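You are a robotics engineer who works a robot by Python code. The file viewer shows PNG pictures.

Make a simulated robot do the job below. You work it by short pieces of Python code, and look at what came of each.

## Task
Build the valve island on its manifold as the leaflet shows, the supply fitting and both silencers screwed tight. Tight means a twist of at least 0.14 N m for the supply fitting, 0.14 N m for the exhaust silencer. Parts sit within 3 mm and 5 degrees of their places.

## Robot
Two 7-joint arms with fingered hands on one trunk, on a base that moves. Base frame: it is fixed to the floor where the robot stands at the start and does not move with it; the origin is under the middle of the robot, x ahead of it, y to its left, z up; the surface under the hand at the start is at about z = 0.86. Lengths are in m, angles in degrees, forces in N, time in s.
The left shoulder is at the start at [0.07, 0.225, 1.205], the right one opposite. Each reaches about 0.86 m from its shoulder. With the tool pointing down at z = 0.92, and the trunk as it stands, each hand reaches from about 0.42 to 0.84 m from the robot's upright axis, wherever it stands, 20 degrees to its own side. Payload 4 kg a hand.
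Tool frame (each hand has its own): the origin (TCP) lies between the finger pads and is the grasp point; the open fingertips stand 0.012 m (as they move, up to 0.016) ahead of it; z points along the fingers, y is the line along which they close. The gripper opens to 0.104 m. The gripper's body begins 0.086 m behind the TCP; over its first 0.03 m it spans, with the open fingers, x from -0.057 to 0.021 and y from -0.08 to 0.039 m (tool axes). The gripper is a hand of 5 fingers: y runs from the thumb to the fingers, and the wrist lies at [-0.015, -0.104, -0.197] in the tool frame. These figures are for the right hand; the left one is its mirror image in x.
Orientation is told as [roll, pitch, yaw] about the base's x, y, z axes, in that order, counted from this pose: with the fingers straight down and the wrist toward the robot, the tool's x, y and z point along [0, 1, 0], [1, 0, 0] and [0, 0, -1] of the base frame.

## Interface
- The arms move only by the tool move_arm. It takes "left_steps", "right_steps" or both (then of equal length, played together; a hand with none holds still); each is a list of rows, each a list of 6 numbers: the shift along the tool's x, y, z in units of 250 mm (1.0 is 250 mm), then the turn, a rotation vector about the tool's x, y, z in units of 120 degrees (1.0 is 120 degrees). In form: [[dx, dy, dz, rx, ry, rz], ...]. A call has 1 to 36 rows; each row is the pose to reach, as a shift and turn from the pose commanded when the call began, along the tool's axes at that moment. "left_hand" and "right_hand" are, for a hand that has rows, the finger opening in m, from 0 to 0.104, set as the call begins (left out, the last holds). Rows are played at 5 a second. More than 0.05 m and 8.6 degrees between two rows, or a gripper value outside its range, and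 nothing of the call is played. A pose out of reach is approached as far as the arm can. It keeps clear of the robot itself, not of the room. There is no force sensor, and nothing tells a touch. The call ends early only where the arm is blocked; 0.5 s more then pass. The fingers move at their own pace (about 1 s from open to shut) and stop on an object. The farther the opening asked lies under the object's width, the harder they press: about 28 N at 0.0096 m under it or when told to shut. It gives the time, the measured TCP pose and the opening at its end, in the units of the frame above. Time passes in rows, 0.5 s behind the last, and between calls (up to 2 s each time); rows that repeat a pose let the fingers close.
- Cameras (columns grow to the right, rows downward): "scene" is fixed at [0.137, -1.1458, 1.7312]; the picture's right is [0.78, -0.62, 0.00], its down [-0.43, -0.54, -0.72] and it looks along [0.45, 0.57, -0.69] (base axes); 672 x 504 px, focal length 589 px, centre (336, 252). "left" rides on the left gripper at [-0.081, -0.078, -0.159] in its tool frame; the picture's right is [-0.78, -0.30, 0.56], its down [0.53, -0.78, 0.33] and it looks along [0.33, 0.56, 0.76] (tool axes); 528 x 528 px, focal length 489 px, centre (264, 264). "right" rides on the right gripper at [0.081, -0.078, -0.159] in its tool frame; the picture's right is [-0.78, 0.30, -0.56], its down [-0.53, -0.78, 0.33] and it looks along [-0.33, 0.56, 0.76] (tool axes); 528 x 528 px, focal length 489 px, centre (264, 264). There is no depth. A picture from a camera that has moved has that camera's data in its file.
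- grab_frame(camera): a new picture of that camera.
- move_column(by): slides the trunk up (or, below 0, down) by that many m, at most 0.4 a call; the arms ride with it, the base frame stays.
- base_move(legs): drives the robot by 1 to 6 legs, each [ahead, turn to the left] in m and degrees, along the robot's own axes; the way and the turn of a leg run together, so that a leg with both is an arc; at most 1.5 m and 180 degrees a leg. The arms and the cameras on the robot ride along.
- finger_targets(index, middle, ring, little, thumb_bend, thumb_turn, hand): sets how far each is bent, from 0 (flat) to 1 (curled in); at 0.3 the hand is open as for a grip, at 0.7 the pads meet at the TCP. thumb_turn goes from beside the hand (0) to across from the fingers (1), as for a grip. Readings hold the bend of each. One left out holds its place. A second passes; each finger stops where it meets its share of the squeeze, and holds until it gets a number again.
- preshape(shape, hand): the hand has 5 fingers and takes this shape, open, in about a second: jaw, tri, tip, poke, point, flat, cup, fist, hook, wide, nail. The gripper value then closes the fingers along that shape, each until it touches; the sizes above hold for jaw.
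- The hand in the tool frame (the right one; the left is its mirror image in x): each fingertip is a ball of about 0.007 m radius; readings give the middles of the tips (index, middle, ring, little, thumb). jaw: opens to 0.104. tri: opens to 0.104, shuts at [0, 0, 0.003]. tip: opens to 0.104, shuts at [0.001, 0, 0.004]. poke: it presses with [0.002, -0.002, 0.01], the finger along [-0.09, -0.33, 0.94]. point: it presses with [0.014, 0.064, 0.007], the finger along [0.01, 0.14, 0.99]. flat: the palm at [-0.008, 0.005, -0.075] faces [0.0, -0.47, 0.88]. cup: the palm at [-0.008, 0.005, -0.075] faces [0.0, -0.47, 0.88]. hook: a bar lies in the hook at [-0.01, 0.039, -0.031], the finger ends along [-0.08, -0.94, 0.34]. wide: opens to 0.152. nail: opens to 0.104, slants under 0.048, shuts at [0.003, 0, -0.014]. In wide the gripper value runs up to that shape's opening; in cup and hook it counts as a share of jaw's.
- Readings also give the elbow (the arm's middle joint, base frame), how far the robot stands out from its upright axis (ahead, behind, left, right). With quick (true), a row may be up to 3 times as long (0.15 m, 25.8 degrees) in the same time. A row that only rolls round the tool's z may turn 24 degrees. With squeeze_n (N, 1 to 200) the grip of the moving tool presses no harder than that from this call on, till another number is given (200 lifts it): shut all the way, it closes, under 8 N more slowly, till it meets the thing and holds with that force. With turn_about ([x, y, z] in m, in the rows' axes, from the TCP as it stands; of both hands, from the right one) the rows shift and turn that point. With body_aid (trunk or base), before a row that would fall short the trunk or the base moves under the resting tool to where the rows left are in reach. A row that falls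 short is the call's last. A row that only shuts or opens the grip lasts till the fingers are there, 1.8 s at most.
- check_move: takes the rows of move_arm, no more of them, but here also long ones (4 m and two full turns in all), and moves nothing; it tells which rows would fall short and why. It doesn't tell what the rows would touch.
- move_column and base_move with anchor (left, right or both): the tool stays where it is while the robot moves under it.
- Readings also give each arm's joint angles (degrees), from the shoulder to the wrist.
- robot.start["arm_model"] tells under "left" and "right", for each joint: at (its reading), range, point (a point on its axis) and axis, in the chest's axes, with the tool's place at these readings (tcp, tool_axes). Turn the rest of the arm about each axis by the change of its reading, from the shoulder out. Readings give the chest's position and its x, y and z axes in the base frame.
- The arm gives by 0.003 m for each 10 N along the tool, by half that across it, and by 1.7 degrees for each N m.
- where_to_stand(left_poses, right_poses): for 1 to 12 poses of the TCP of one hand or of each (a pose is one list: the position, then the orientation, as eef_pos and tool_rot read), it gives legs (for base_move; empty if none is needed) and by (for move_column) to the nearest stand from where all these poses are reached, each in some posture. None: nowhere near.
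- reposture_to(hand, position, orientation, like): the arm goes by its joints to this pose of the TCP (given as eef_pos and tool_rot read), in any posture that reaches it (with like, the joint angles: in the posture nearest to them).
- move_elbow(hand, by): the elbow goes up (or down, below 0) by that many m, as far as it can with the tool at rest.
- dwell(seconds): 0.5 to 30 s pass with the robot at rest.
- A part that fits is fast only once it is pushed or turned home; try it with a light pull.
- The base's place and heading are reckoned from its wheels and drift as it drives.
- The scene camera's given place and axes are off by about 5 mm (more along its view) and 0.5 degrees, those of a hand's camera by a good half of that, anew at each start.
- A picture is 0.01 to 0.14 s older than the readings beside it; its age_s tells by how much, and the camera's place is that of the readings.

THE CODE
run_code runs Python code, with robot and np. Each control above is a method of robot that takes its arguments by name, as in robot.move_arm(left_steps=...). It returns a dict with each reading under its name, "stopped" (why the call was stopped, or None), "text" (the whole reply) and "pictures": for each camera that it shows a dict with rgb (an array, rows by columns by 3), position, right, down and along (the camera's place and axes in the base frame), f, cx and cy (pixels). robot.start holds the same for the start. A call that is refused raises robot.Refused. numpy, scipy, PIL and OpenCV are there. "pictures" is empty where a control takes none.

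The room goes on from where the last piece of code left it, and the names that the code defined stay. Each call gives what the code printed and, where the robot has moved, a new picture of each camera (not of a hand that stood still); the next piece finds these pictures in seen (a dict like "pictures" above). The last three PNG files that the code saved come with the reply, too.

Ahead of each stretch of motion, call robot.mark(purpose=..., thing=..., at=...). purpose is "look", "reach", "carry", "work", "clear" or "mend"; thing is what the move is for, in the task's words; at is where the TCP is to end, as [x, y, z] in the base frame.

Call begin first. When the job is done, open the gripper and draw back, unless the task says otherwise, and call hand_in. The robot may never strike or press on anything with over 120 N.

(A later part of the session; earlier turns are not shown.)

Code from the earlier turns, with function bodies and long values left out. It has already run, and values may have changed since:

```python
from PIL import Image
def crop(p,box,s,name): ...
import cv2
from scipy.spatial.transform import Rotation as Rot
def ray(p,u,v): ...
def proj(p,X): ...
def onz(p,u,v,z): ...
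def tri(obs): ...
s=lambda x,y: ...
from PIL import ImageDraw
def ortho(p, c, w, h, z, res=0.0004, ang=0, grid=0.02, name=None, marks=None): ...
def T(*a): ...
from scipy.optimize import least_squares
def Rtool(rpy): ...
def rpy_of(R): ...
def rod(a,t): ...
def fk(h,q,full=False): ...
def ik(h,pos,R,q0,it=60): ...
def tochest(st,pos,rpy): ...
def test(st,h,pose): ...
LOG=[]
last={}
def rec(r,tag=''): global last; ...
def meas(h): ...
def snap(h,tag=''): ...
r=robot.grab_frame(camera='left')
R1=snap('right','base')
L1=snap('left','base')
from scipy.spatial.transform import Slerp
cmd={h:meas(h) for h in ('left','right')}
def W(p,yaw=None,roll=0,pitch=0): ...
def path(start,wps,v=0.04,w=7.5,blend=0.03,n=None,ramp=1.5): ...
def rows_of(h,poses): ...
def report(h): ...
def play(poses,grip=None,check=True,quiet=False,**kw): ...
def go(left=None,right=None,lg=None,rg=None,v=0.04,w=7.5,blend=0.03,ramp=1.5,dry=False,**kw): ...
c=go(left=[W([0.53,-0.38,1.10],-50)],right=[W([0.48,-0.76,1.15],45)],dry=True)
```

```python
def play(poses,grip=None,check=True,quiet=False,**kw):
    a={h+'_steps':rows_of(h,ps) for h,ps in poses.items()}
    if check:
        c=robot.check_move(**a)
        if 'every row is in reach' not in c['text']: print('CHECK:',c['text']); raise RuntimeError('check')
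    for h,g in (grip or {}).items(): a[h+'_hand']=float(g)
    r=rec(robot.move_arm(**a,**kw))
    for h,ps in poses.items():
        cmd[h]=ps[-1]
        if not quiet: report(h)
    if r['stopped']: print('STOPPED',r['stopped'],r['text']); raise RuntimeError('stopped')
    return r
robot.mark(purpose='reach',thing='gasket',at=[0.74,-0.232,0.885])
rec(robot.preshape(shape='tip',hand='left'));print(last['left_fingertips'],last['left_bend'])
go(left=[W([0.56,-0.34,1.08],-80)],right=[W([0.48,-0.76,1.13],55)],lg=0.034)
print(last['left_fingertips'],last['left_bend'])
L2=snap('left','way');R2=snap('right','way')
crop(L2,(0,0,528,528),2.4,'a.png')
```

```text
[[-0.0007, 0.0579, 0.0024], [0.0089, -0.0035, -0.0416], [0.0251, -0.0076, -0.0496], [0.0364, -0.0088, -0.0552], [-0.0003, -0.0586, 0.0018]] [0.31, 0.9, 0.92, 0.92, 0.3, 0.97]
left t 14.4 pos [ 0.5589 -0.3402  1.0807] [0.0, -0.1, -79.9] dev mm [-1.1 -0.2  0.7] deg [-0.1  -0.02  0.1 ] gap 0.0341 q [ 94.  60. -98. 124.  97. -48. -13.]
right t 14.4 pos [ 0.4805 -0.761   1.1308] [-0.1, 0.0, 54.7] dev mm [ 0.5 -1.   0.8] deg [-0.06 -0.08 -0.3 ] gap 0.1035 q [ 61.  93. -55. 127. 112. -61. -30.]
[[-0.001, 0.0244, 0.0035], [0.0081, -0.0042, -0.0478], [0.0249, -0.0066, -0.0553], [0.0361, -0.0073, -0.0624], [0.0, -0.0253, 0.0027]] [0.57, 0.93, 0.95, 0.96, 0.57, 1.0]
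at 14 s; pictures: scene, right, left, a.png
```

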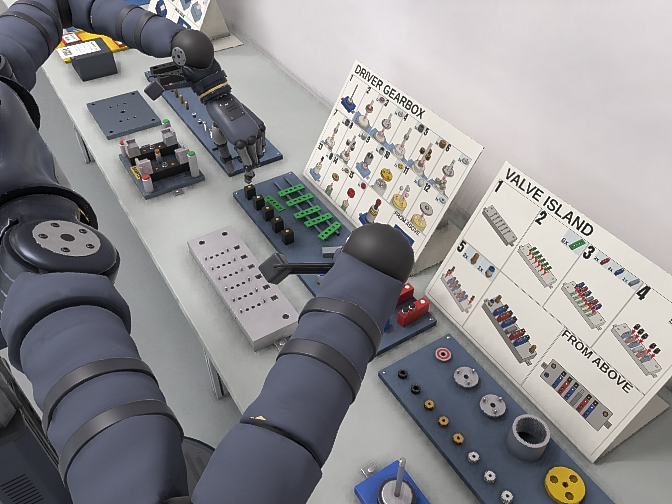

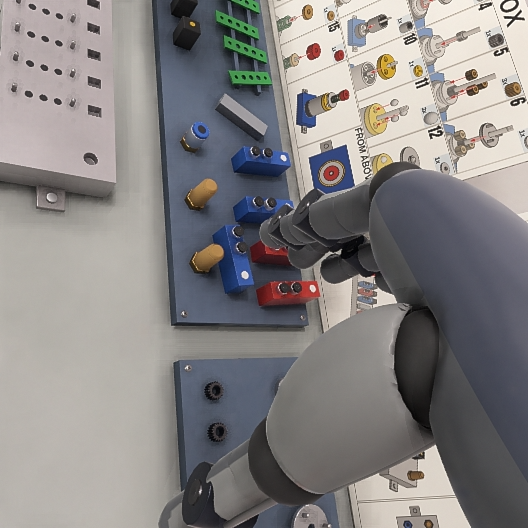

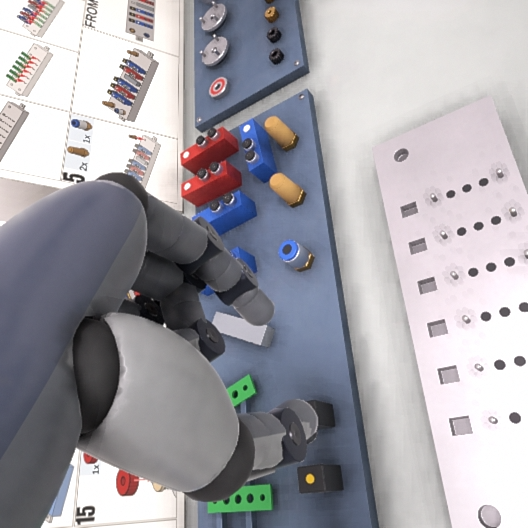

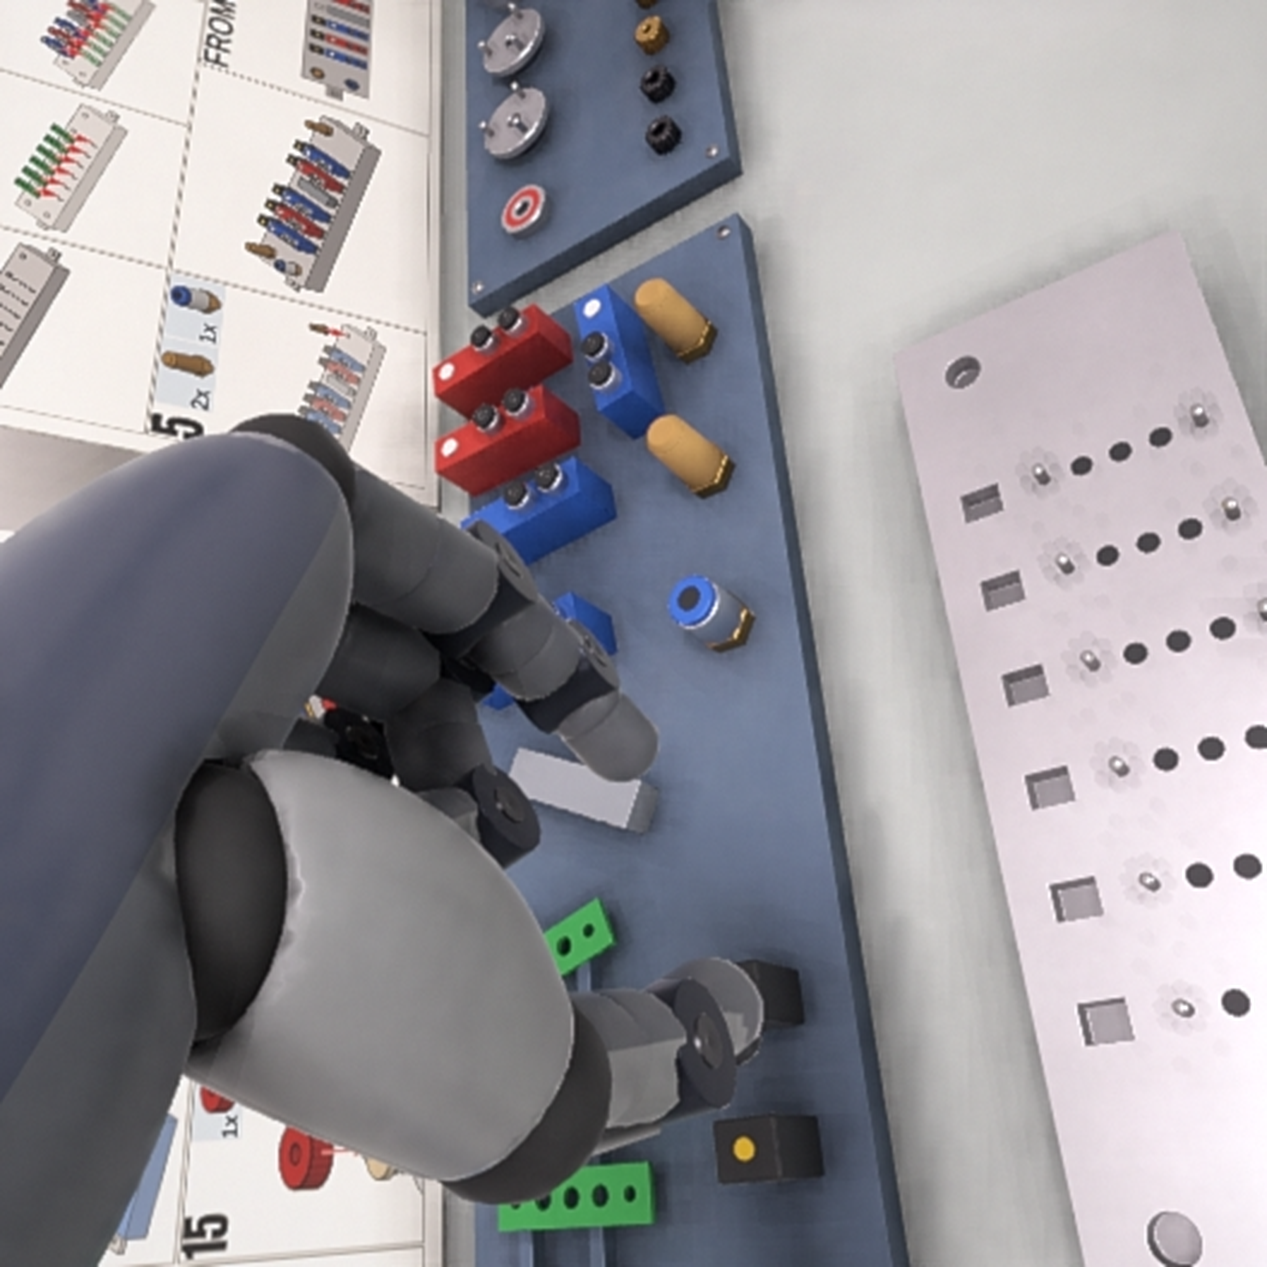

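```python
go(left=[W([0.725,-0.235,0.96],-96)],right=[W([0.50,-0.64,1.02],95)])
L3=snap('left','aboveG1');R3=snap('right','standby')
crop(L3,(0,0,528,528),2.4,'a.png');crop(R3,(0,0,528,528),2.4,'b.png')
```

```text
left t 16.6 pos [ 0.7247 -0.2348  0.9602] [-0.1, -0.1, -95.8] dev mm [-0.3  0.2  0.2] deg [-0.09  0.11  0.2 ] gap 0.0341 q [ 76.  47. -91.  69. 123. -65. -80.]
right t 16.6 pos [ 0.4989 -0.641   1.0196] [0.2, 0.0, 94.9] dev mm [-1.1 -1.  -0.4] deg [-0.02  0.2  -0.1 ] gap 0.1035 q [ 55.  62. -63. 118. 103. -69. -54.]
at 17 s; pictures: scene, right, left, a.png, b.png
```

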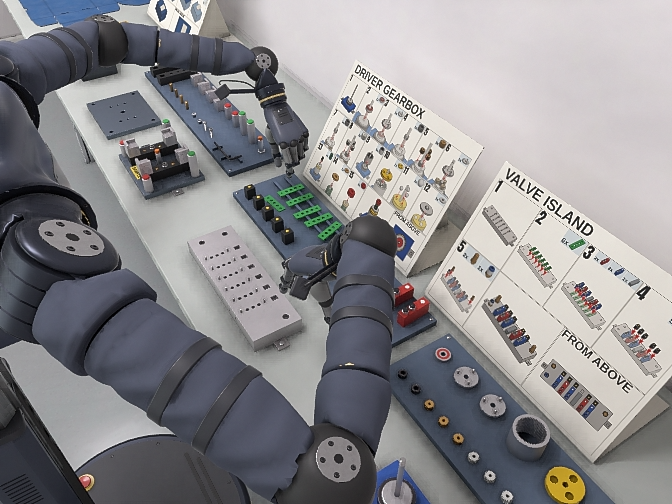

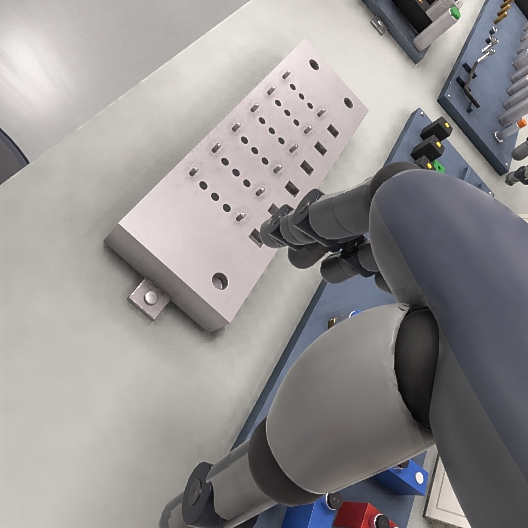

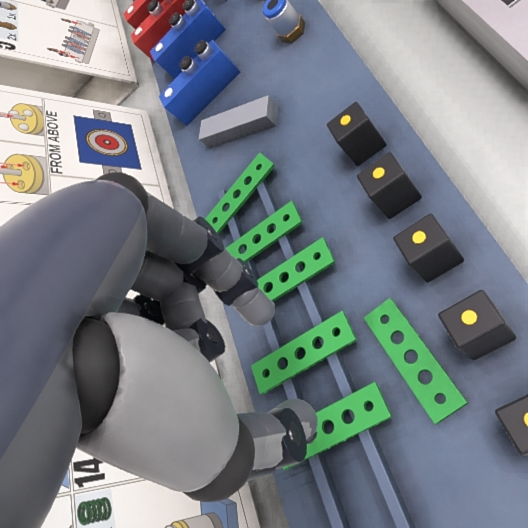

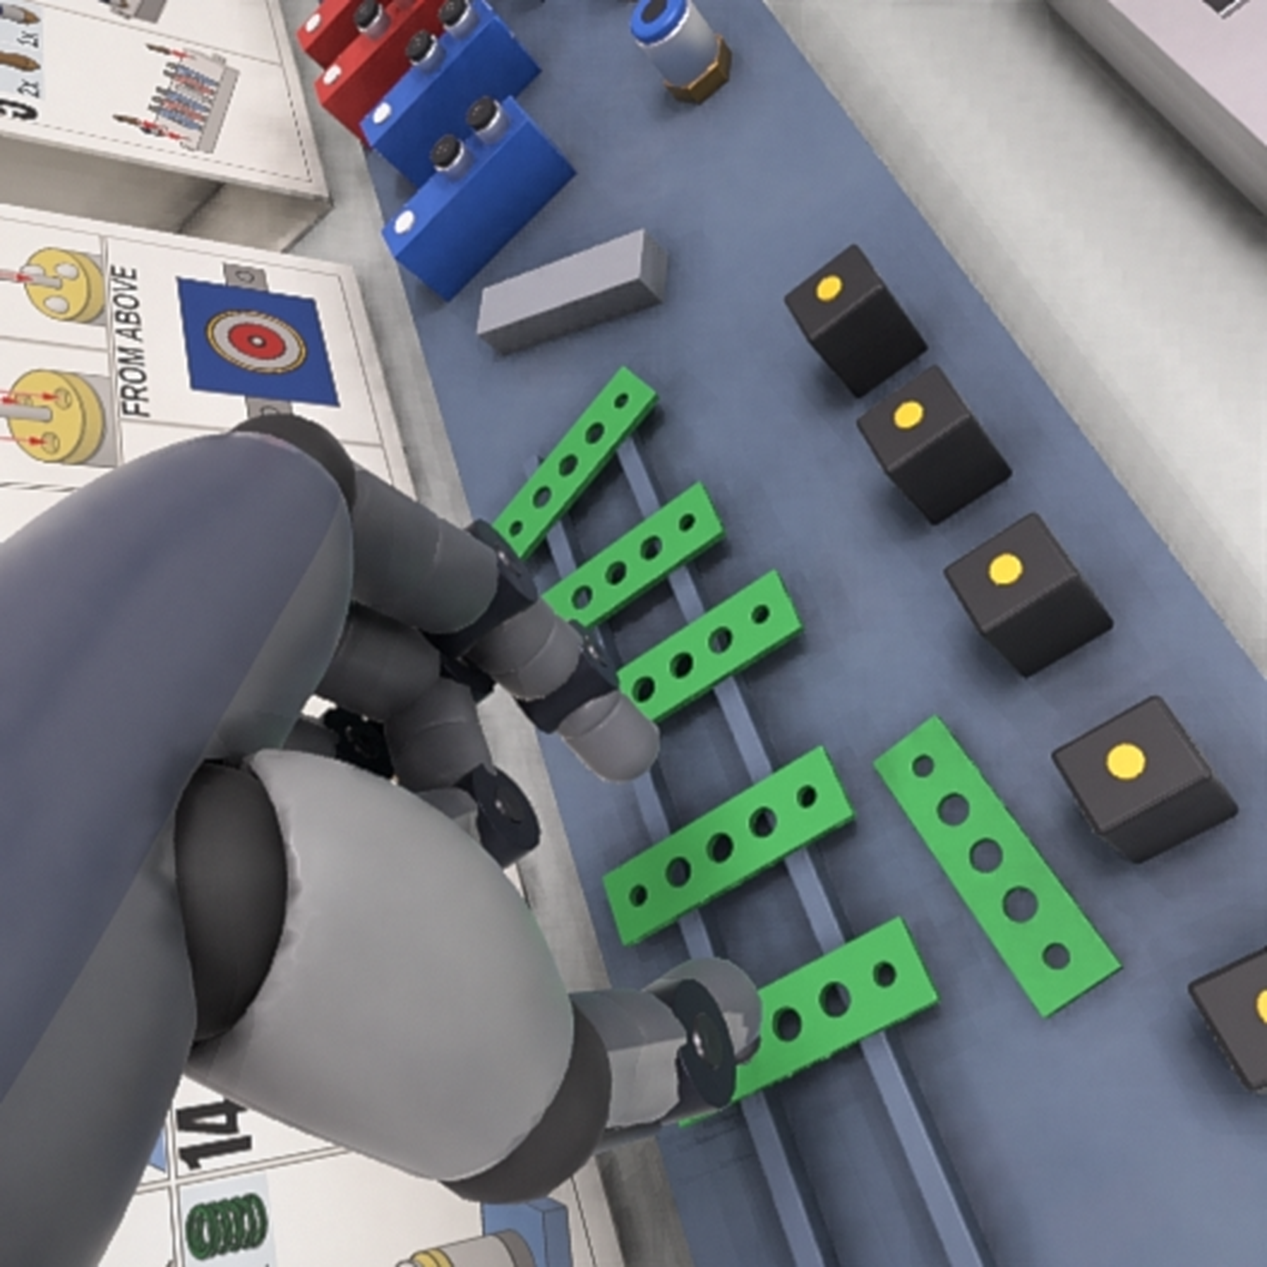

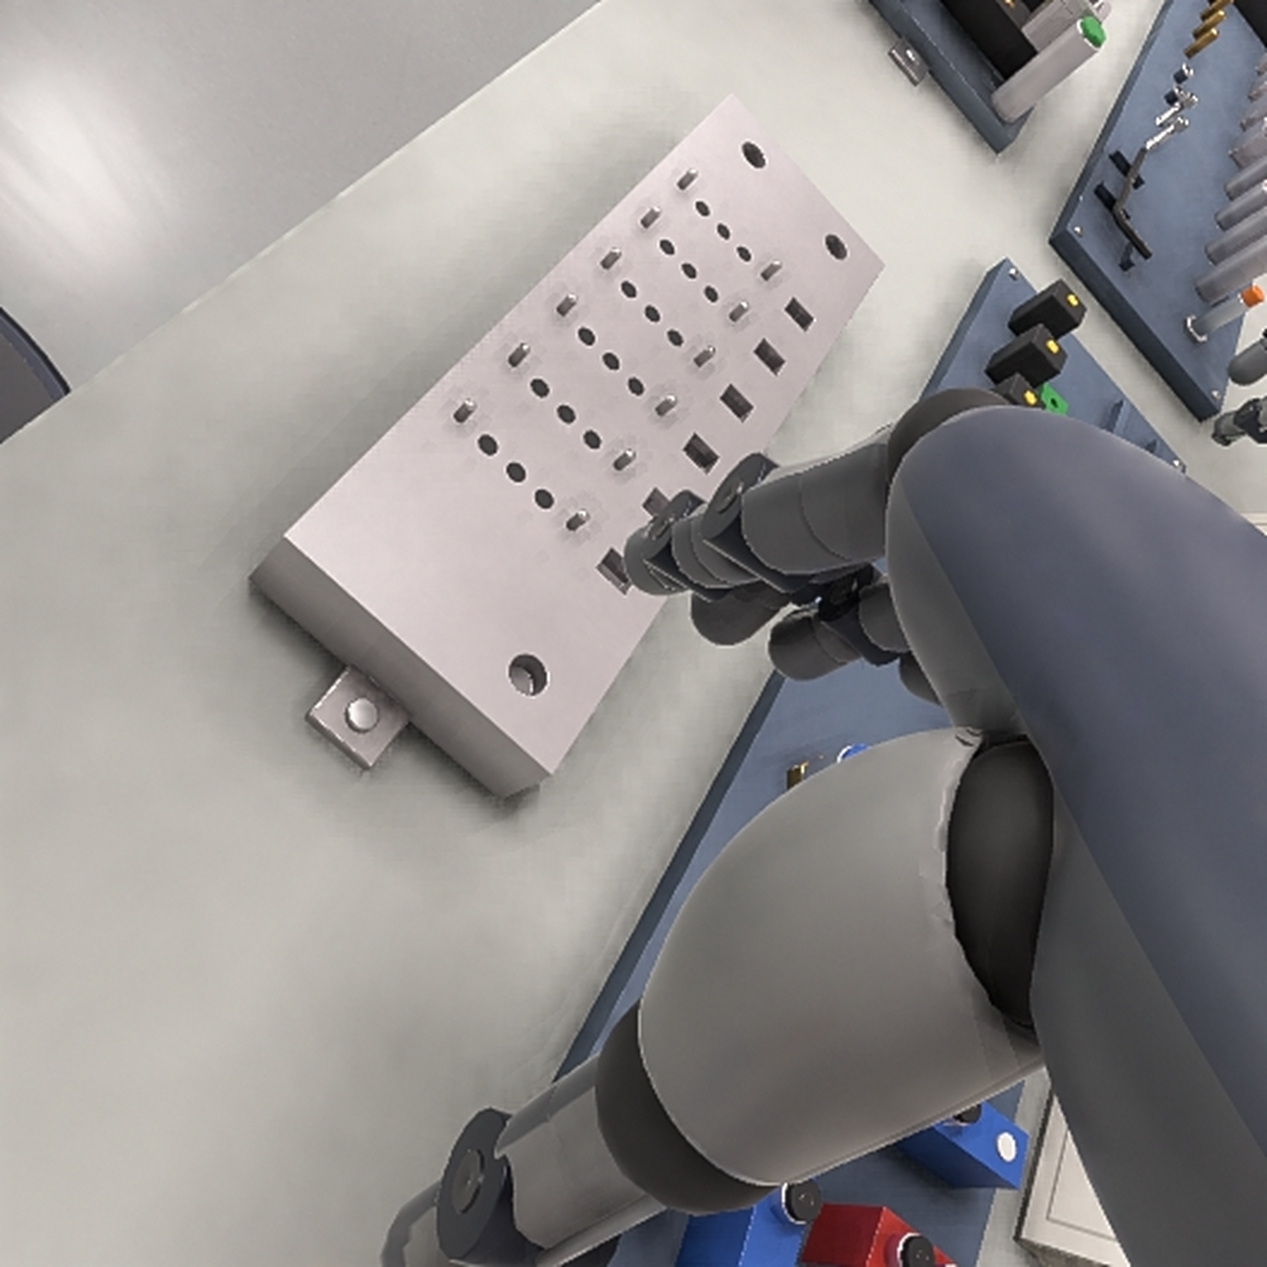

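```python
def patch(p,X,half=0.008,res=0.0001,ax=None):
    n=int(2*half/res);g=(np.arange(n)-(n-1)/2)*res
    ex,ey=(np.array([1.,0,0]),np.array([0,1.,0])) if ax is None else ax
    G=np.array(X)-g[:,None,None]*ex-g[None,:,None]*ey
    uv=proj(p,G).astype(np.float32)-0.5
    ok=(uv.min()>=-1) and (uv[...,0].max()<p['rgb'].shape[1]) and (uv[...,1].max()<p['rgb'].shape[0])
    return cv2.remap(p['rgb'].astype(np.float32),uv[...,0],uv[...,1],cv2.INTER_CUBIC,borderMode=cv2.BORDER_REPLICATE),G,ok
def blob(p,X,kind,dia,half=0.009,tol=0.0055,ax=None):
    if (np.array(X)-p['position'])@p['along']<0.05: return None
    u=proj(p,X)
    if u.min()<4 or u[0]>p['rgb'].shape[1]-4 or u[1]>p['rgb'].shape[0]-4: return None
    res=0.0001;im,G,ok=patch(p,X,half,res,ax);r_,g_,b_=im[...,0],im[...,1],im[...,2]
    if kind=='dark': f=-im.mean(-1);bg=np.median(f);fg=np.percentile(f,98);good=(fg-bg>50 and bg<-120)
    if kind=='yellow': f=(r_+g_)/2-b_;bg=0;fg=np.percentile(f,98);good=fg>60
    if kind=='white': f=im.min(-1);bg=np.median(f);fg=np.percentile(f,97);good=fg-bg>70
    if kind=='hole': f=-(g_-(r_+b_)/2);bg=np.percentile(f,25);fg=0;good=bg<-35
    if not good: return None
    m=(f>(bg+fg)/2).astype(np.uint8);n,lab,st,ce=cv2.connectedComponentsWithStats(m);best=None
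    for k in range(1,n):
        x,y,w,h,a=st[k];d=2*np.sqrt(a/np.pi)*res
        if x==0 or y==0 or x+w==m.shape[1] or y+h==m.shape[0]: continue
        if not 0.72<d/dia<1.3 or not 0.72<w/h<1.39 or a/(w*h)<0.68: continue
        Xc=G[lab==k].mean(0);e=np.linalg.norm(Xc-X)
        if e<tol and (best is None or e<best[0]): best=(e,Xc,d)
    if best is None: return None
    return proj(p,best[1]),best[1],best[2]
def e2(a): a=np.radians(a);return np.array([np.cos(a),np.sin(a),0])
LM={}
M0=np.array([0.4725,-0.482,0.890]);MA=-6.2
for i in range(6):
    for j in (-1,0,1): LM['m%d%+d'%(i+1,j)]=[M0+e2(MA+90)*0.0335*(5-i)+e2(MA)*0.012*j,'dark',0.0065]
c5=np.array([0.6425,-0.355,0.902])
for i in range(5): LM['c%d'%(i+1)]=[c5+e2(MA+90)*0.046*(4-i),'yellow',0.007]
for n,x in dict(b1=[0.733,-0.5165],b2=[0.722,-0.580],r1=[0.7325,-0.6315],r2=[0.7295,-0.677],b3=[0.643,-0.658]).items(): LM[n]=[np.array(x+[0.902]),'white',0.008]
l3=lambda x,y,z:onz(L3,x/2.4,y/2.4,z)
for n,(c,e_,z) in dict(g1=((788,1023),(884,973),0.882),g2=((720,846),(807,796),0.882),g3=((681,663),(761,613),0.882),g4=((616,572),(687,521),0.882),g5=((567,463),(621,400),0.882),g6=((986,855),(1056,955),0.873)).items():
    c=l3(*c,z);d=l3(*e_,z)-c;print(n,c,np.linalg.norm(d),np.degrees(np.arctan2(-d[1],-d[0])))
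    for j in range(-2,3): LM['%s%+d'%(n,j)]=[c-d/2*j,'hole',0.0052 if abs(j)==2 else 0.0068]
ODO=np.array([0.0035,-0.0068,0])
OBS={}
def detect(e,pp=None,off=0,names=None,**kw):
    o={}
    for n,(X,k,d) in LM.items():
        if names is not None and not any(n.startswith(q) for q in names): continue
        b=blob(pp or e,X-off,k,d,**kw)
        if b: o[n]=b[0]
    OBS[e['i']]=o;return o
for e in LOG:
    o=detect(e,off=ODO if e['i']<3 else 0)
    print(e['i'],e['cam'],len(o),' '.join('%s(%.1f,%.1f)'%(n,*(1000*(onz(e,*u,LM[n][0][2])-LM[n][0])[:2])) for n,u in o.items()))
```

```text
g1 [ 0.7472 -0.2241  0.882 ] 0.02430639390334118 -5.679334844495586
g2 [ 0.7428 -0.2672  0.882 ] 0.02459917088955767 -6.574061369959922
g3 [ 0.7298 -0.3151  0.882 ] 0.024836872856380362 -7.700007498842659
g4 [ 0.7338 -0.3527  0.882 ] 0.024732617387970904 -5.679271408114801
g5 [ 0.7313 -0.3977  0.882 ] 0.024451246189118914 10.90671968786906
g6 [ 0.6933 -0.2333  0.873 ] 0.02453582026254456 -88.56885781609972
0 scene 26 m1-1(-1.0,7.5) m1+0(-0.7,7.2) m1+1(-0.5,7.3) m2-1(-0.5,7.6) m2+0(-0.9,7.6) m2+1(-0.8,7.1) m3-1(-0.8,7.6) m3+0(-1.1,7.8) m3+1(-0.7,7.3) m4-1(-1.1,7.7) m4+0(-0.9,7.9) m4+1(-0.9,7.8) m5-1(-1.0,8.1) m5+0(-0.9,8.1) m5+1(-1.0,7.8) m6-1(-1.0,8.4) m6+0(-1.0,8.1) m6+1(-1.0,8.1) c3(-3.0,6.5) c4(-2.7,7.2) c5(-2.9,7.4) b1(-5.0,6.7) b2(-6.1,7.0) r1(-5.8,7.4) r2(-6.1,7.3) b3(-3.7,6.7)
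1 right 31 m2-1(-2.8,6.3) m2+0(-2.5,6.3) m2+1(-2.3,6.3) m3-1(-2.8,6.2) m3+0(-2.6,6.3) m3+1(-2.4,6.2) m4-1(-2.9,6.2) m4+0(-2.6,6.3) m4+1(-2.4,6.2) m5-1(-2.9,6.2) m5+0(-2.6,6.3) m5+1(-2.4,6.2) m6-1(-2.9,6.3) m6+0(-2.7,6.3) m6+1(-2.5,6.3) c3(-2.3,6.4) c4(-2.5,6.5) c5(-2.5,6.5) b1(-3.1,6.8) b3(-2.8,5.6) g1-1(-3.3,11.4) g1+0(-3.2,11.2) g1+1(-3.2,11.1) g2-1(-3.5,11.6) g2+1(-3.8,11.9) g3-1(-3.5,12.0) g3+0(-3.6,12.1) g4-1(-3.9,12.0) g4+1(-4.2,12.0) g6+0(-2.7,11.8) g6+1(-2.8,11.9)
2 left 0 
3 right 0 
4 left 9 c4(0.8,-1.5) c5(0.9,-0.9) b1(0.7,-0.0) b2(0.3,-0.1) r1(0.7,-0.1) r2(0.5,0.2) g3-1(-1.0,3.9) g4-1(-1.3,4.5) g4+1(-1.6,4.2)
5 left 18 m1+1(4.2,-2.4) m2+1(4.3,-2.5) m3+0(4.2,-2.6) m3+1(4.4,-2.6) m4-1(4.1,-2.8) m4+0(4.3,-2.8) m4+1(4.5,-2.7) m5-1(4.2,-2.9) m5+0(4.4,-2.8) m5+1(4.6,-2.9) m6-1(4.3,-3.0) m6+0(4.6,-3.0) c4(3.8,-1.9) r1(4.0,-1.0) r2(4.0,-0.8) g3-1(2.3,4.1) g3+0(2.1,4.4) g5-1(2.1,4.8)
6 right 16 m3-1(0.6,3.7) m3+0(0.8,3.6) m3+1(1.1,3.7) m4-1(0.6,3.4) m4+0(0.8,3.4) m4+1(1.1,3.4) m5-1(0.6,3.2) m5+0(0.8,3.1) m5+1(1.1,3.1) m6-1(0.7,2.9) m6+0(0.8,3.0) m6+1(1.1,2.9) c5(1.2,5.4) b1(0.8,2.9) r2(0.1,1.6) b3(1.3,0.6)
7 left 27 c2(0.6,-5.3) b1(2.3,-3.4) b2(1.7,-4.1) r1(2.0,-4.1) g1-2(-0.1,0.5) g1-1(-0.0,0.4) g1+0(0.2,0.3) g2-2(-0.0,0.3) g2-1(-0.1,0.5) g2+0(0.1,0.6) g2+1(0.1,0.7) g2+2(-0.1,0.8) g3-2(0.1,0.5) g3-1(0.2,0.8) g3+0(-0.1,0.9) g3+1(-0.2,1.1) g4-1(-0.1,0.6) g4+0(-0.2,0.7) g4+1(-0.1,0.6) g5-1(-0.2,1.1) g5+0(-0.3,1.4) g5+1(-0.2,1.8) g6-2(0.0,0.4) g6-1(0.0,0.3) g6+0(0.0,0.2) g6+1(0.0,0.2) g6+2(0.0,0.1)
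8 right 22 m1-1(1.1,-0.3) m1+0(1.4,-0.3) m1+1(1.7,-0.3) m2-1(1.0,-0.7) m2+0(1.3,-0.7) m2+1(1.7,-0.8) m3-1(1.0,-1.1) m3+0(1.3,-1.1) m3+1(1.6,-1.2) m4-1(1.1,-1.5) m4+0(1.3,-1.5) m4+1(1.7,-1.6) m5-1(1.2,-1.9) m5+0(1.4,-2.0) m5+1(1.7,-2.0) m6-1(1.1,-2.3) m6+0(1.4,-2.4) m6+1(1.7,-2.4) c1(2.7,2.8) c2(2.5,2.1) c3(2.5,1.4) b2(1.6,-3.6)
at 17 s; pictures: none, as the robot has not moved
```

```python
CAL={'left':np.zeros(6),'right':np.zeros(6),'scene':np.zeros(6),'odo':np.array([0.0035,-0.0068,0.]),'f':np.zeros(3)}
DEL={}
def cammat(e): return np.array([e['right'],e['down'],e['along']]).T
def calp(e,mount=None,odo=None,dl=None,own=False):
    m=CAL[e['cam']] if mount is None else mount
    C=cammat(e);U,_,Vt=np.linalg.svd(C);C=U@Vt
    pos=e['position']+C@m[:3];C=C@Rot.from_rotvec(m[3:6]).as_matrix()
    if dl is None and own: dl=DEL.get(e['i'])
    if dl is not None and e['cam']!='scene':
        Q=Rot.from_rotvec(dl[3:]).as_matrix();pos=e['tp']+Q@(pos-e['tp'])+dl[:3];C=Q@C
    if e['i']<3 or e['cam']=='scene':
        o=CAL['odo'] if odo is None else odo;Q=Rot.from_rotvec([0,0,o[2]]).as_matrix();c0=np.array([0.6,-0.4,0])
        pos=Q@(pos-c0)+c0+[o[0],o[1],0];C=Q@C
    d=dict(e);d.update(position=pos,right=C[:,0],down=C[:,1],along=C[:,2]);return d
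MAN=dict(c=M0+e2(MA+90)*0.0335*2.5,a=MA,pitch=0.0335,dp=0.0122)
def manpt(i,j,man=None):
    m=man or MAN;return m['c']+e2(m['a']+90)*m['pitch']*(3.5-i)+e2(m['a'])*m['dp']*j
def BA(sp=0.0004,sr=0.1,verbose=True):
    ims=[i for i in OBS if len(OBS[i])>=2]
    cnt={}
    for i in ims:
        for n in OBS[i]: cnt[n]=cnt.get(n,0)+1
    free=[n for n in LM if n[0]!='m' and cnt.get(n,0)>=2]
    hims=[i for i in ims if LOG[i]['cam']!='scene']
    x0=np.r_[CAL['left'],CAL['right'],CAL['scene'],CAL['odo'],MAN['c'],MAN['a'],MAN['pitch'],MAN['dp'],np.ravel([LM[n][0] for n in free]),np.ravel([DEL.get(i,np.zeros(6)) for i in hims])]
    def unpack(x):
        cal=dict(left=x[:6],right=x[6:12],scene=x[12:18],odo=x[18:21]);man=dict(c=x[21:24],a=x[24],pitch=x[25],dp=x[26])
        k=27;X={n:x[k+3*j:k+3*j+3] for j,n in enumerate(free)};k+=3*len(free)
        for i in range(1,7):
            for j in (-1,0,1): X['m%d%+d'%(i,j)]=manpt(i,j,man)
        return cal,man,X,{i:x[k+6*j:k+6*j+6] for j,i in enumerate(hims)}
    def res(x,det=False):
        cal,man,X,dl=unpack(x);out=[];D={}
        for i in ims:
            e=LOG[i];p=calp(e,cal[e['cam']],cal['odo'],dl.get(i));ns=[n for n in OBS[i] if n in X]
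            if not ns: continue
            d=proj(p,np.array([X[n] for n in ns]))-np.array([OBS[i][n] for n in ns]);D[i]=(ns,d)
            wt=np.array([0.5 if n[0]=='g' else 0.2 for n in ns])[:,None]
            d=d/wt;out.append((d/np.sqrt(np.sqrt(1+(d/2.5)**2))).ravel())
        for h,s_ in (('left',1),('right',1),('scene',1.8)): out.append(cal[h]/np.r_[[0.003*s_]*3,[np.radians(0.3*s_)]*3])
        for i in hims: out.append(dl[i]/np.r_[[sp]*3,[np.radians(sr)]*3])
        out.append(np.array(EXTRA(cal,man,X)))
        return D if det else np.concatenate(out)
    s_=least_squares(res,x0,x_scale='jac');cal,man,X,dl=unpack(s_.x)
    CAL.update({k:v.copy() for k,v in cal.items()});MAN.update(man);DEL.update(dl)
    for n in X: LM[n][0]=np.array(X[n])
    sd=np.sqrt(np.diag(np.linalg.inv(s_.jac.T@s_.jac)))
    if verbose:
        for k,h in enumerate(('left','right','scene')): print(h,np.round(CAL[h][:3]*1e3,2),np.round(np.degrees(CAL[h][3:]),3),'sd',np.round(sd[6*k:6*k+3]*1e3,2),np.round(np.degrees(sd[6*k+3:6*k+6]),2))
        print('odo',CAL['odo'],'MAN',MAN,'sd',sd[21:25],'cost',s_.cost)
        for i,(ns,d) in res(s_.x,True).items():
            if verbose>1 or i>=ims[-min(6,len(ims))]: print(i,LOG[i]['cam'],len(ns),'rms %.2f'%np.sqrt((d**2).mean()),'worst',ns[np.abs(d).max(1).argmax()],np.round(np.abs(d).max(),2),np.round(DEL[i]*np.r_[[1e3]*3,[57.3]*3],2) if i in DEL else '')
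EXTRA=lambda cal,man,X:[0.]
for i in OBS:
    if i!=7: OBS[i]={n:u for n,u in OBS[i].items() if n[0]!='g' or i==1}
BA(verbose=2)
for n in LM:
    if n[0]!='m': print(n,LM[n][0],end='; ')
```

```text
left [-0.54 -2.38  1.25] [-0.068 -0.144 -0.091] sd [1.49 1.29 1.62] [0.13 0.13 0.11]
right [ 5.52 -1.01  5.51] [-0.04  -0.054 -0.228] sd [1.34 1.07 1.6 ] [0.09 0.09 0.11]
scene [ 1.51 -1.56 -1.37] [-0.018  0.048 -0.372] sd [2.71 2.5  2.22] [0.11 0.14 0.14]
odo [ 0.0061 -0.004   0.0025] MAN {'c': array([ 0.4864, -0.4022,  0.8957]), 'a': np.float64(-5.899958712181933), 'pitch': np.float64(0.033032884711332505), 'dp': np.float64(0.012004671608192928)} sd [0.0007 0.0007 0.0021 0.1129] cost 12.665850491852265
0 scene 26 rms 0.06 worst m2-1 0.16 
1 right 30 rms 0.05 worst g3+0 0.15 [-0.01  0.    0.02  0.    0.05 -0.01]
4 left 6 rms 0.06 worst c5 0.12 [-0.09 -0.07  0.3  -0.02 -0.01  0.03]
5 left 15 rms 0.04 worst m4-1 0.09 [ 0.05 -0.14 -0.35  0.04 -0.01 -0.05]
6 right 16 rms 0.05 worst c5 0.13 [-0.17 -0.09  0.01 -0.01  0.02  0.03]
7 left 14 rms 0.03 worst g3+0 0.08 [ 0.05  0.01  0.06 -0.02 -0.01  0.05]
8 right 21 rms 0.04 worst m4+0 0.1 [ 0.16  0.3  -0.05  0.03 -0.    0.  ]
c1 [ 0.6624 -0.1721  0.902 ]; c2 [ 0.6576 -0.2238  0.9086]; c3 [ 0.6531 -0.2684  0.9083]; c4 [ 0.6488 -0.3131  0.9079]; c5 [ 0.6439 -0.3581  0.9082]; b1 [ 0.7348 -0.5165  0.9064]; b2 [ 0.7236 -0.5797  0.9065]; r1 [ 0.7345 -0.6306  0.9064]; r2 [ 0.7318 -0.6756  0.9061]; b3 [ 0.6475 -0.6582  0.9062]; g1-2 [ 0.723  -0.2217  0.882 ]; g1-1 [ 0.7328 -0.2233  0.8887]; g1+0 [ 0.7449 -0.2246  0.8885]; g1+1 [ 0.7593 -0.2253  0.882 ]; g1+2 [ 0.7714 -0.2265  0.882 ]; g2-2 [ 0.7184 -0.2644  0.882 ]; g2-1 [ 0.7285 -0.2651  0.8885]; g2+0 [ 0.7428 -0.2672  0.882 ]; g2+1 [ 0.7526 -0.2675  0.8884]; g2+2 [ 0.7673 -0.27    0.882 ];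 g3-2 [ 0.7052 -0.3118  0.882 ]; g3-1 [ 0.7162 -0.3115  0.8882]; g3+0 [ 0.7279 -0.3129  0.8883]; g3+1 [ 0.7421 -0.3168  0.882 ]; g3+2 [ 0.7544 -0.3185  0.882 ]; g4-2 [ 0.7092 -0.3502  0.882 ]; g4-1 [ 0.72   -0.3488  0.8882]; g4+0 [ 0.7338 -0.3527  0.882 ]; g4+1 [ 0.744  -0.3511  0.8881]; g4+2 [ 0.7584 -0.3551  0.882 ]; g5-2 [ 0.7073 -0.4023  0.882 ]; g5-1 [ 0.7193 -0.4     0.882 ]; g5+0 [ 0.7313 -0.3977  0.882 ]; g5+1 [ 0.7433 -0.3954  0.882 ]; g5+2 [ 0.7553 -0.3931  0.882 ]; g6-2 [ 0.6927 -0.2088  0.873 ]; g6-1 [ 0.693 -0.221  0.873]; g6+0 [ 0.692  -0.2334  0.8805]; g6+1 [ 0.6923 -0.2454  0.8805]; g6+2 [ 0.6939 -0.2578  0.873 ];
at 17 s; pictures: none, as the robot has not moved
```

```python
def tipsw(e): return e['tp']+e['tips']@e['tR'].T
def show(e,box=None,s=4,pts=(),balls=(),lines=(),name=None,p=None,gamma=1.0):
    p=p or calp(e);box=box or (0,0,e['rgb'].shape[1],e['rgb'].shape[0])
    a=e['rgb'] if gamma==1 else (255*(e['rgb']/255.)**gamma).astype(np.uint8)
    im=Image.fromarray(a).crop(box);im=im.resize((int(im.width*s),int(im.height*s)),Image.BICUBIC);d=ImageDraw.Draw(im)
    f=lambda X:(proj(p,X)-box[:2])*s
    for X in pts:
        u=f(X);d.line([u[0]-5,u[1],u[0]+5,u[1]],fill=(255,0,255));d.line([u[0],u[1]-5,u[0],u[1]+5],fill=(255,0,255))
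    for X,r_ in balls:
        v=X-p['position'];v/=np.linalg.norm(v);a1=np.cross(v,[0,0,1.]);a1/=np.linalg.norm(a1);a2=np.cross(v,a1)
        t=np.linspace(0,2*np.pi,50)[:,None];d.line([tuple(u) for u in f(X+r_*(np.cos(t)*a1+np.sin(t)*a2))],fill=(255,255,0))
    for l in lines: d.line([tuple(u) for u in f(np.array(l))],fill=(255,0,0))
    if name: im.save(name)
    return im
def hcat(ims,name):
    o=Image.new('RGB',(sum(i.width for i in ims),max(i.height for i in ims)));x=0
    for i in ims: o.paste(i,(x,0));x+=i.width
    o.save(name)
show(L2,(200,250,350,480),5.5,balls=[(x,0.007) for x in tipsw(L2)],name='a.png')
show(R3,(150,180,400,528),3.6,balls=[(x,0.007) for x in tipsw(R3)],name='b.png')
show(LOG[2],(150,180,400,528),3.6,balls=[(x,0.007) for x in tipsw(LOG[2])],name='c.png')
```

```text
at 17 s; pictures: a.png, b.png, c.png
```

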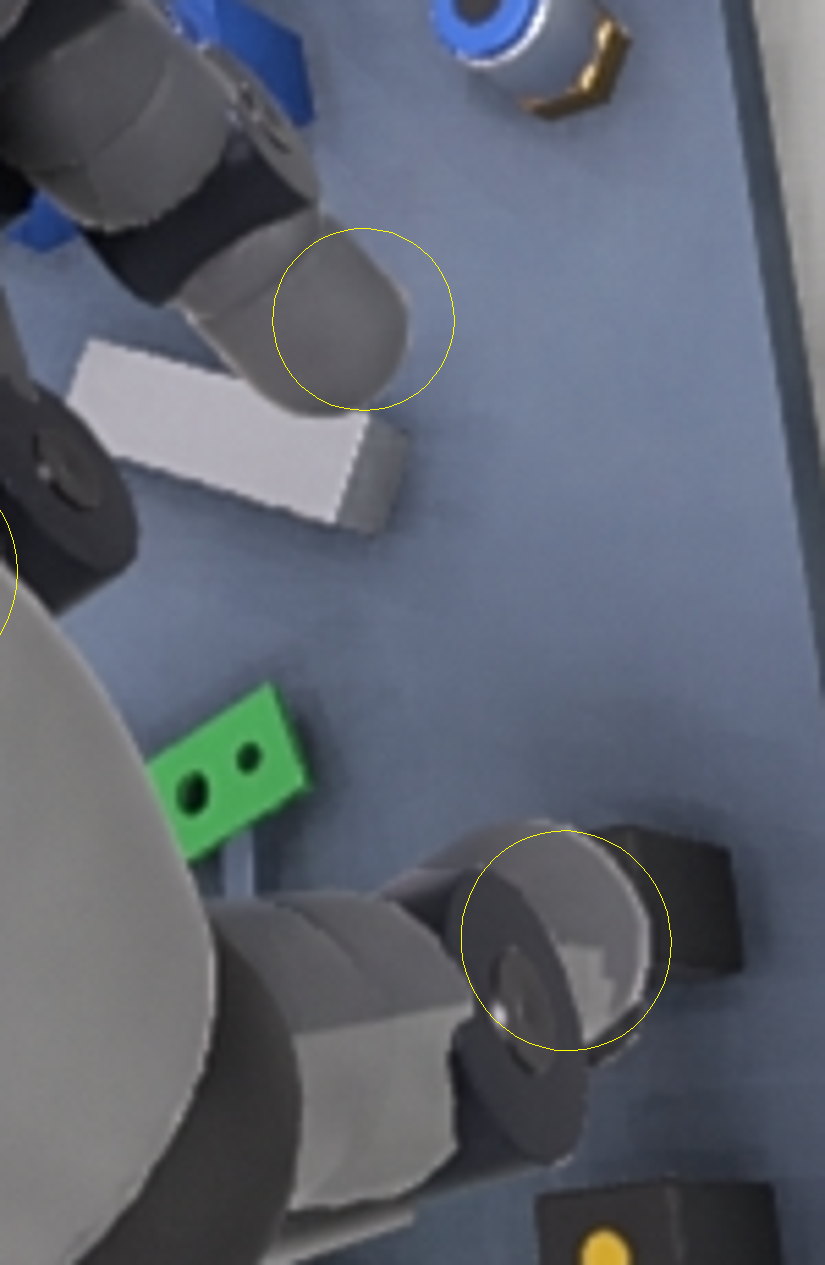

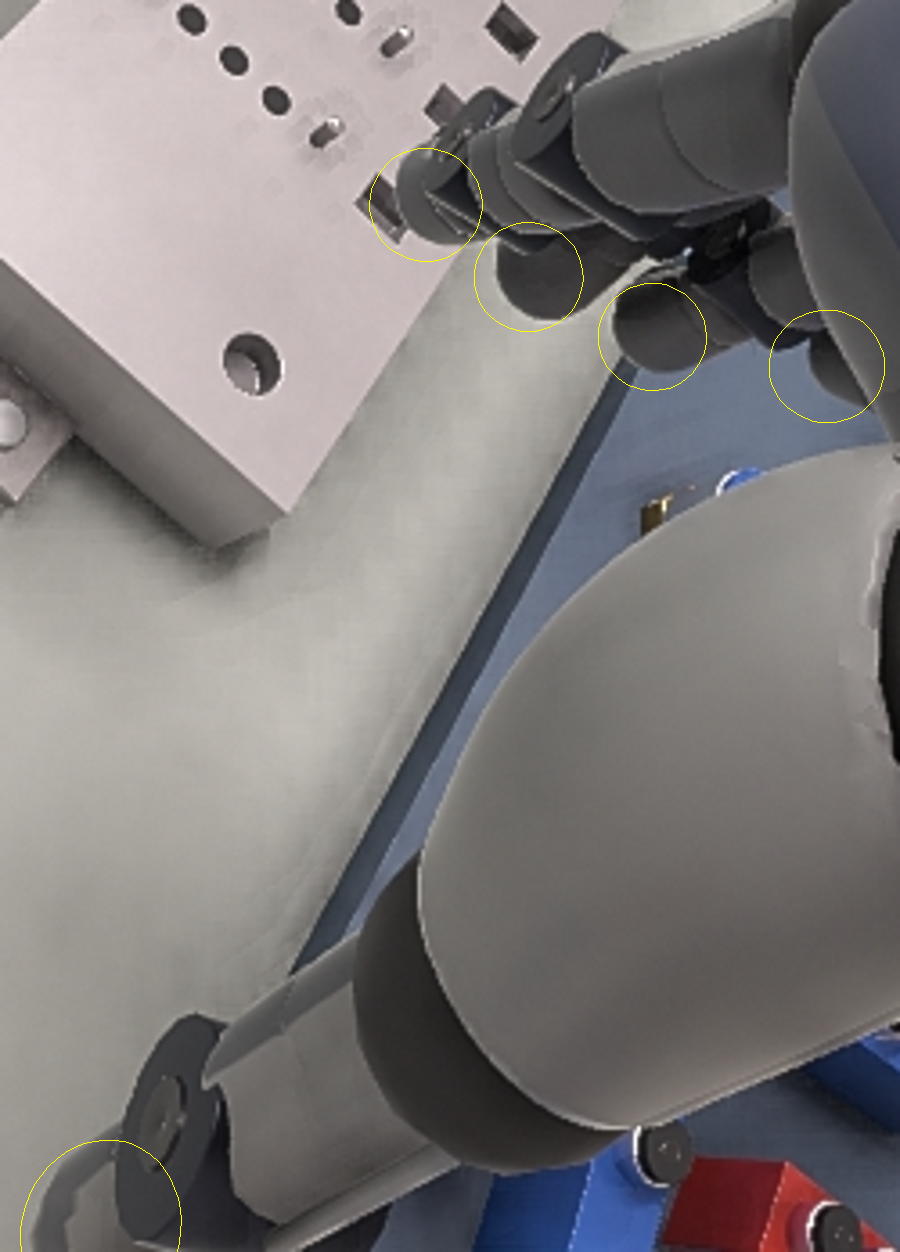

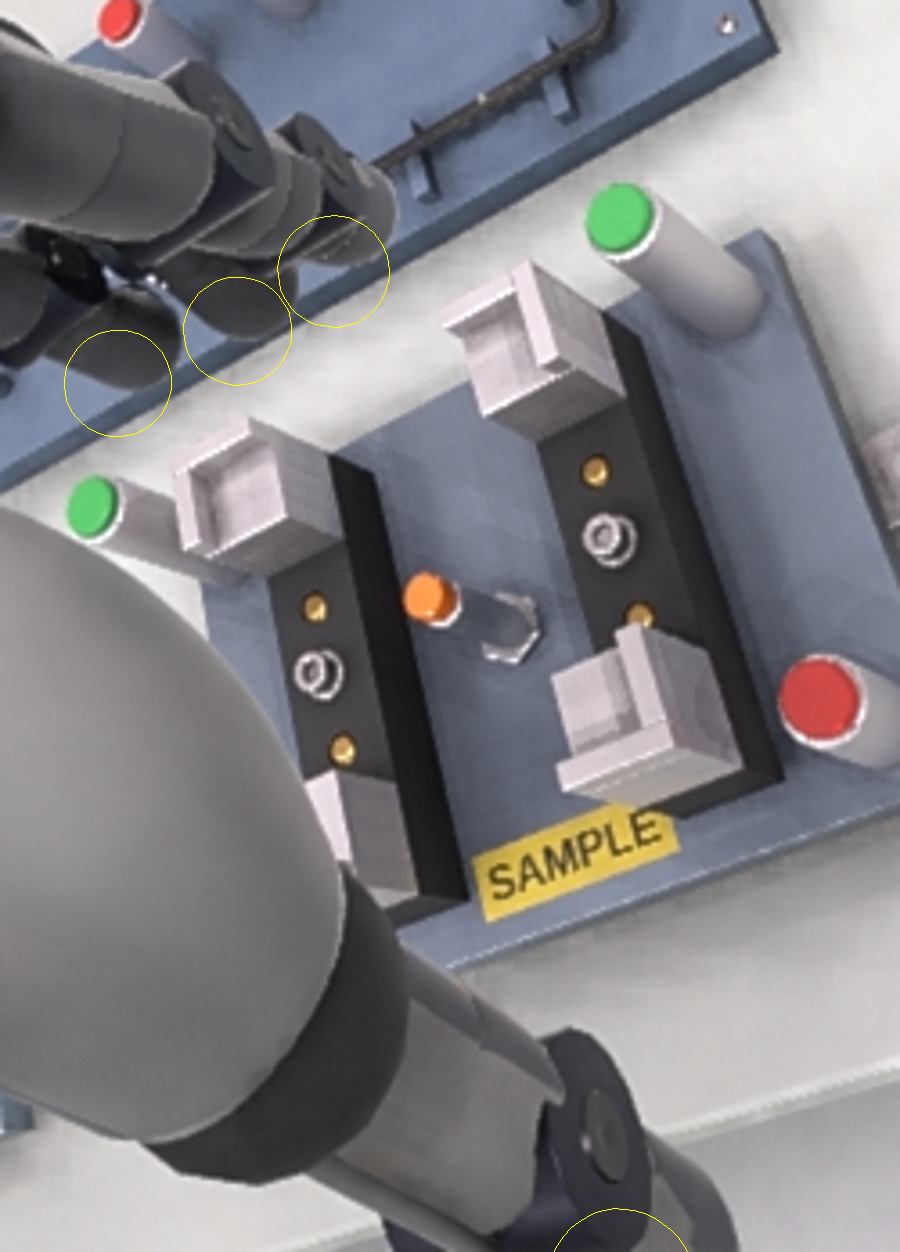

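```python
for g in ['g%d'%k for k in range(1,7)]:
    z=0.8884 if g!='g6' else 0.8805
    for j in range(-2,3):
        n='%s%+d'%(g,j);u=proj(L3,LM[n][0]) if abs(LM[n][0][2]-z)>0.002 else None
        if u is not None: LM[n][0]=onz(calp(L3,own=True),*u,z)
LM['c1'][0]=2*LM['c2'][0]-LM['c3'][0]
for e in LOG: detect(e,calp(e,own=True),tol=0.002)
BA(verbose=2)
def gfit(g):
    X=np.array([LM['%s%+d'%(g,j)][0] for j in range(-2,3)]);print(g,np.round(X*1000,1).tolist())
    d=np.polyfit(np.arange(-2,3),X,1);return d[1],np.degrees(np.arctan2(d[0][1],d[0][0])),np.linalg.norm(d[0][:2])
for k in range(1,7): print(gfit('g%d'%k))
```

```text
left [-0.59 -2.01  0.99] [-0.033 -0.157 -0.062] sd [1.32 1.16 1.6 ] [0.11 0.1  0.1 ]
right [ 5.78 -1.32  5.7 ] [-0.044 -0.059 -0.219] sd [1.32 1.02 1.59] [0.09 0.09 0.1 ]
scene [ 1.95 -1.32 -0.68] [ 0.002  0.035 -0.363] sd [2.54 2.33 2.12] [0.1  0.13 0.13]
odo [ 0.0059 -0.0036  0.0024] MAN {'c': array([ 0.4865, -0.402 ,  0.896 ]), 'a': np.float64(-5.912269144098705), 'pitch': np.float64(0.03301847517227241), 'dp': np.float64(0.012006854893530136)} sd [0.0006 0.0006 0.0021 0.106 ] cost 15.133422060481383
0 scene 27 rms 0.06 worst m2-1 0.16 
1 right 31 rms 0.06 worst g3+0 0.21 [-0.01  0.    0.06 -0.01  0.06 -0.02]
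4 left 12 rms 0.06 worst m6+1 0.14 [-0.16 -0.07  0.49 -0.02 -0.01  0.05]
5 left 20 rms 0.05 worst g3+0 0.11 [ 0.11 -0.27 -0.57  0.03  0.   -0.06]
6 right 16 rms 0.04 worst c5 0.11 [-0.21 -0.03 -0.01  0.    0.03  0.04]
7 left 20 rms 0.04 worst g3+0 0.14 [ 0.03  0.08  0.08 -0.02 -0.02  0.02]
8 right 21 rms 0.04 worst m4+0 0.1 [ 0.24  0.28 -0.06  0.04  0.   -0.  ]
g1 [[721.1, -222.6, 888.4], [733.1, -223.1, 888.5], [745.2, -224.3, 888.4], [756.5, -226.0, 888.4], [768.3, -227.1, 888.4]]
(array([ 0.7448, -0.2246,  0.8884]), np.float64(-5.815979442671542), np.float64(0.011840105352829589))
g2 [[716.7, -264.2, 888.4], [728.8, -264.9, 888.5], [740.6, -266.9, 888.4], [752.8, -267.4, 888.4], [764.4, -269.6, 888.4]]
(array([ 0.7407, -0.2666,  0.8884]), np.float64(-6.320233246571282), np.float64(0.012019946277620982))
g3 [[704.0, -310.5, 888.4], [716.4, -311.3, 888.2], [728.1, -312.7, 888.5], [740.0, -315.3, 888.4], [752.0, -316.9, 888.4]]
(array([ 0.7281, -0.3133,  0.8884]), np.float64(-7.964813527520245), np.float64(0.01208774579813874))
g4 [[708.0, -348.1, 888.4], [720.1, -348.6, 888.3], [732.0, -350.4, 888.4], [744.2, -351.0, 888.1], [756.1, -352.7, 888.4]]
(array([ 0.7321, -0.3501,  0.8883]), np.float64(-5.602502792816545), np.float64(0.012085444321947294))
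g5 [[706.4, -398.9, 888.4], [718.1, -395.7, 888.1], [729.8, -394.4, 888.4], [741.6, -390.5, 888.1], [753.3, -389.8, 888.4]]
(array([ 0.7298, -0.3939,  0.8883]), np.float64(11.335700279763007), np.float64(0.011953610565382435))
g6 [[691.3, -209.8, 880.5], [691.6, -221.7, 880.5], [692.3, -233.2, 880.4], [692.6, -245.2, 880.4], [692.6, -257.5, 880.5]]
(array([ 0.6921, -0.2335,  0.8804]), np.float64(-88.20647197781983), np.float64(0.011878385966018997))
at 17 s; pictures: none, as the robot has not moved
```

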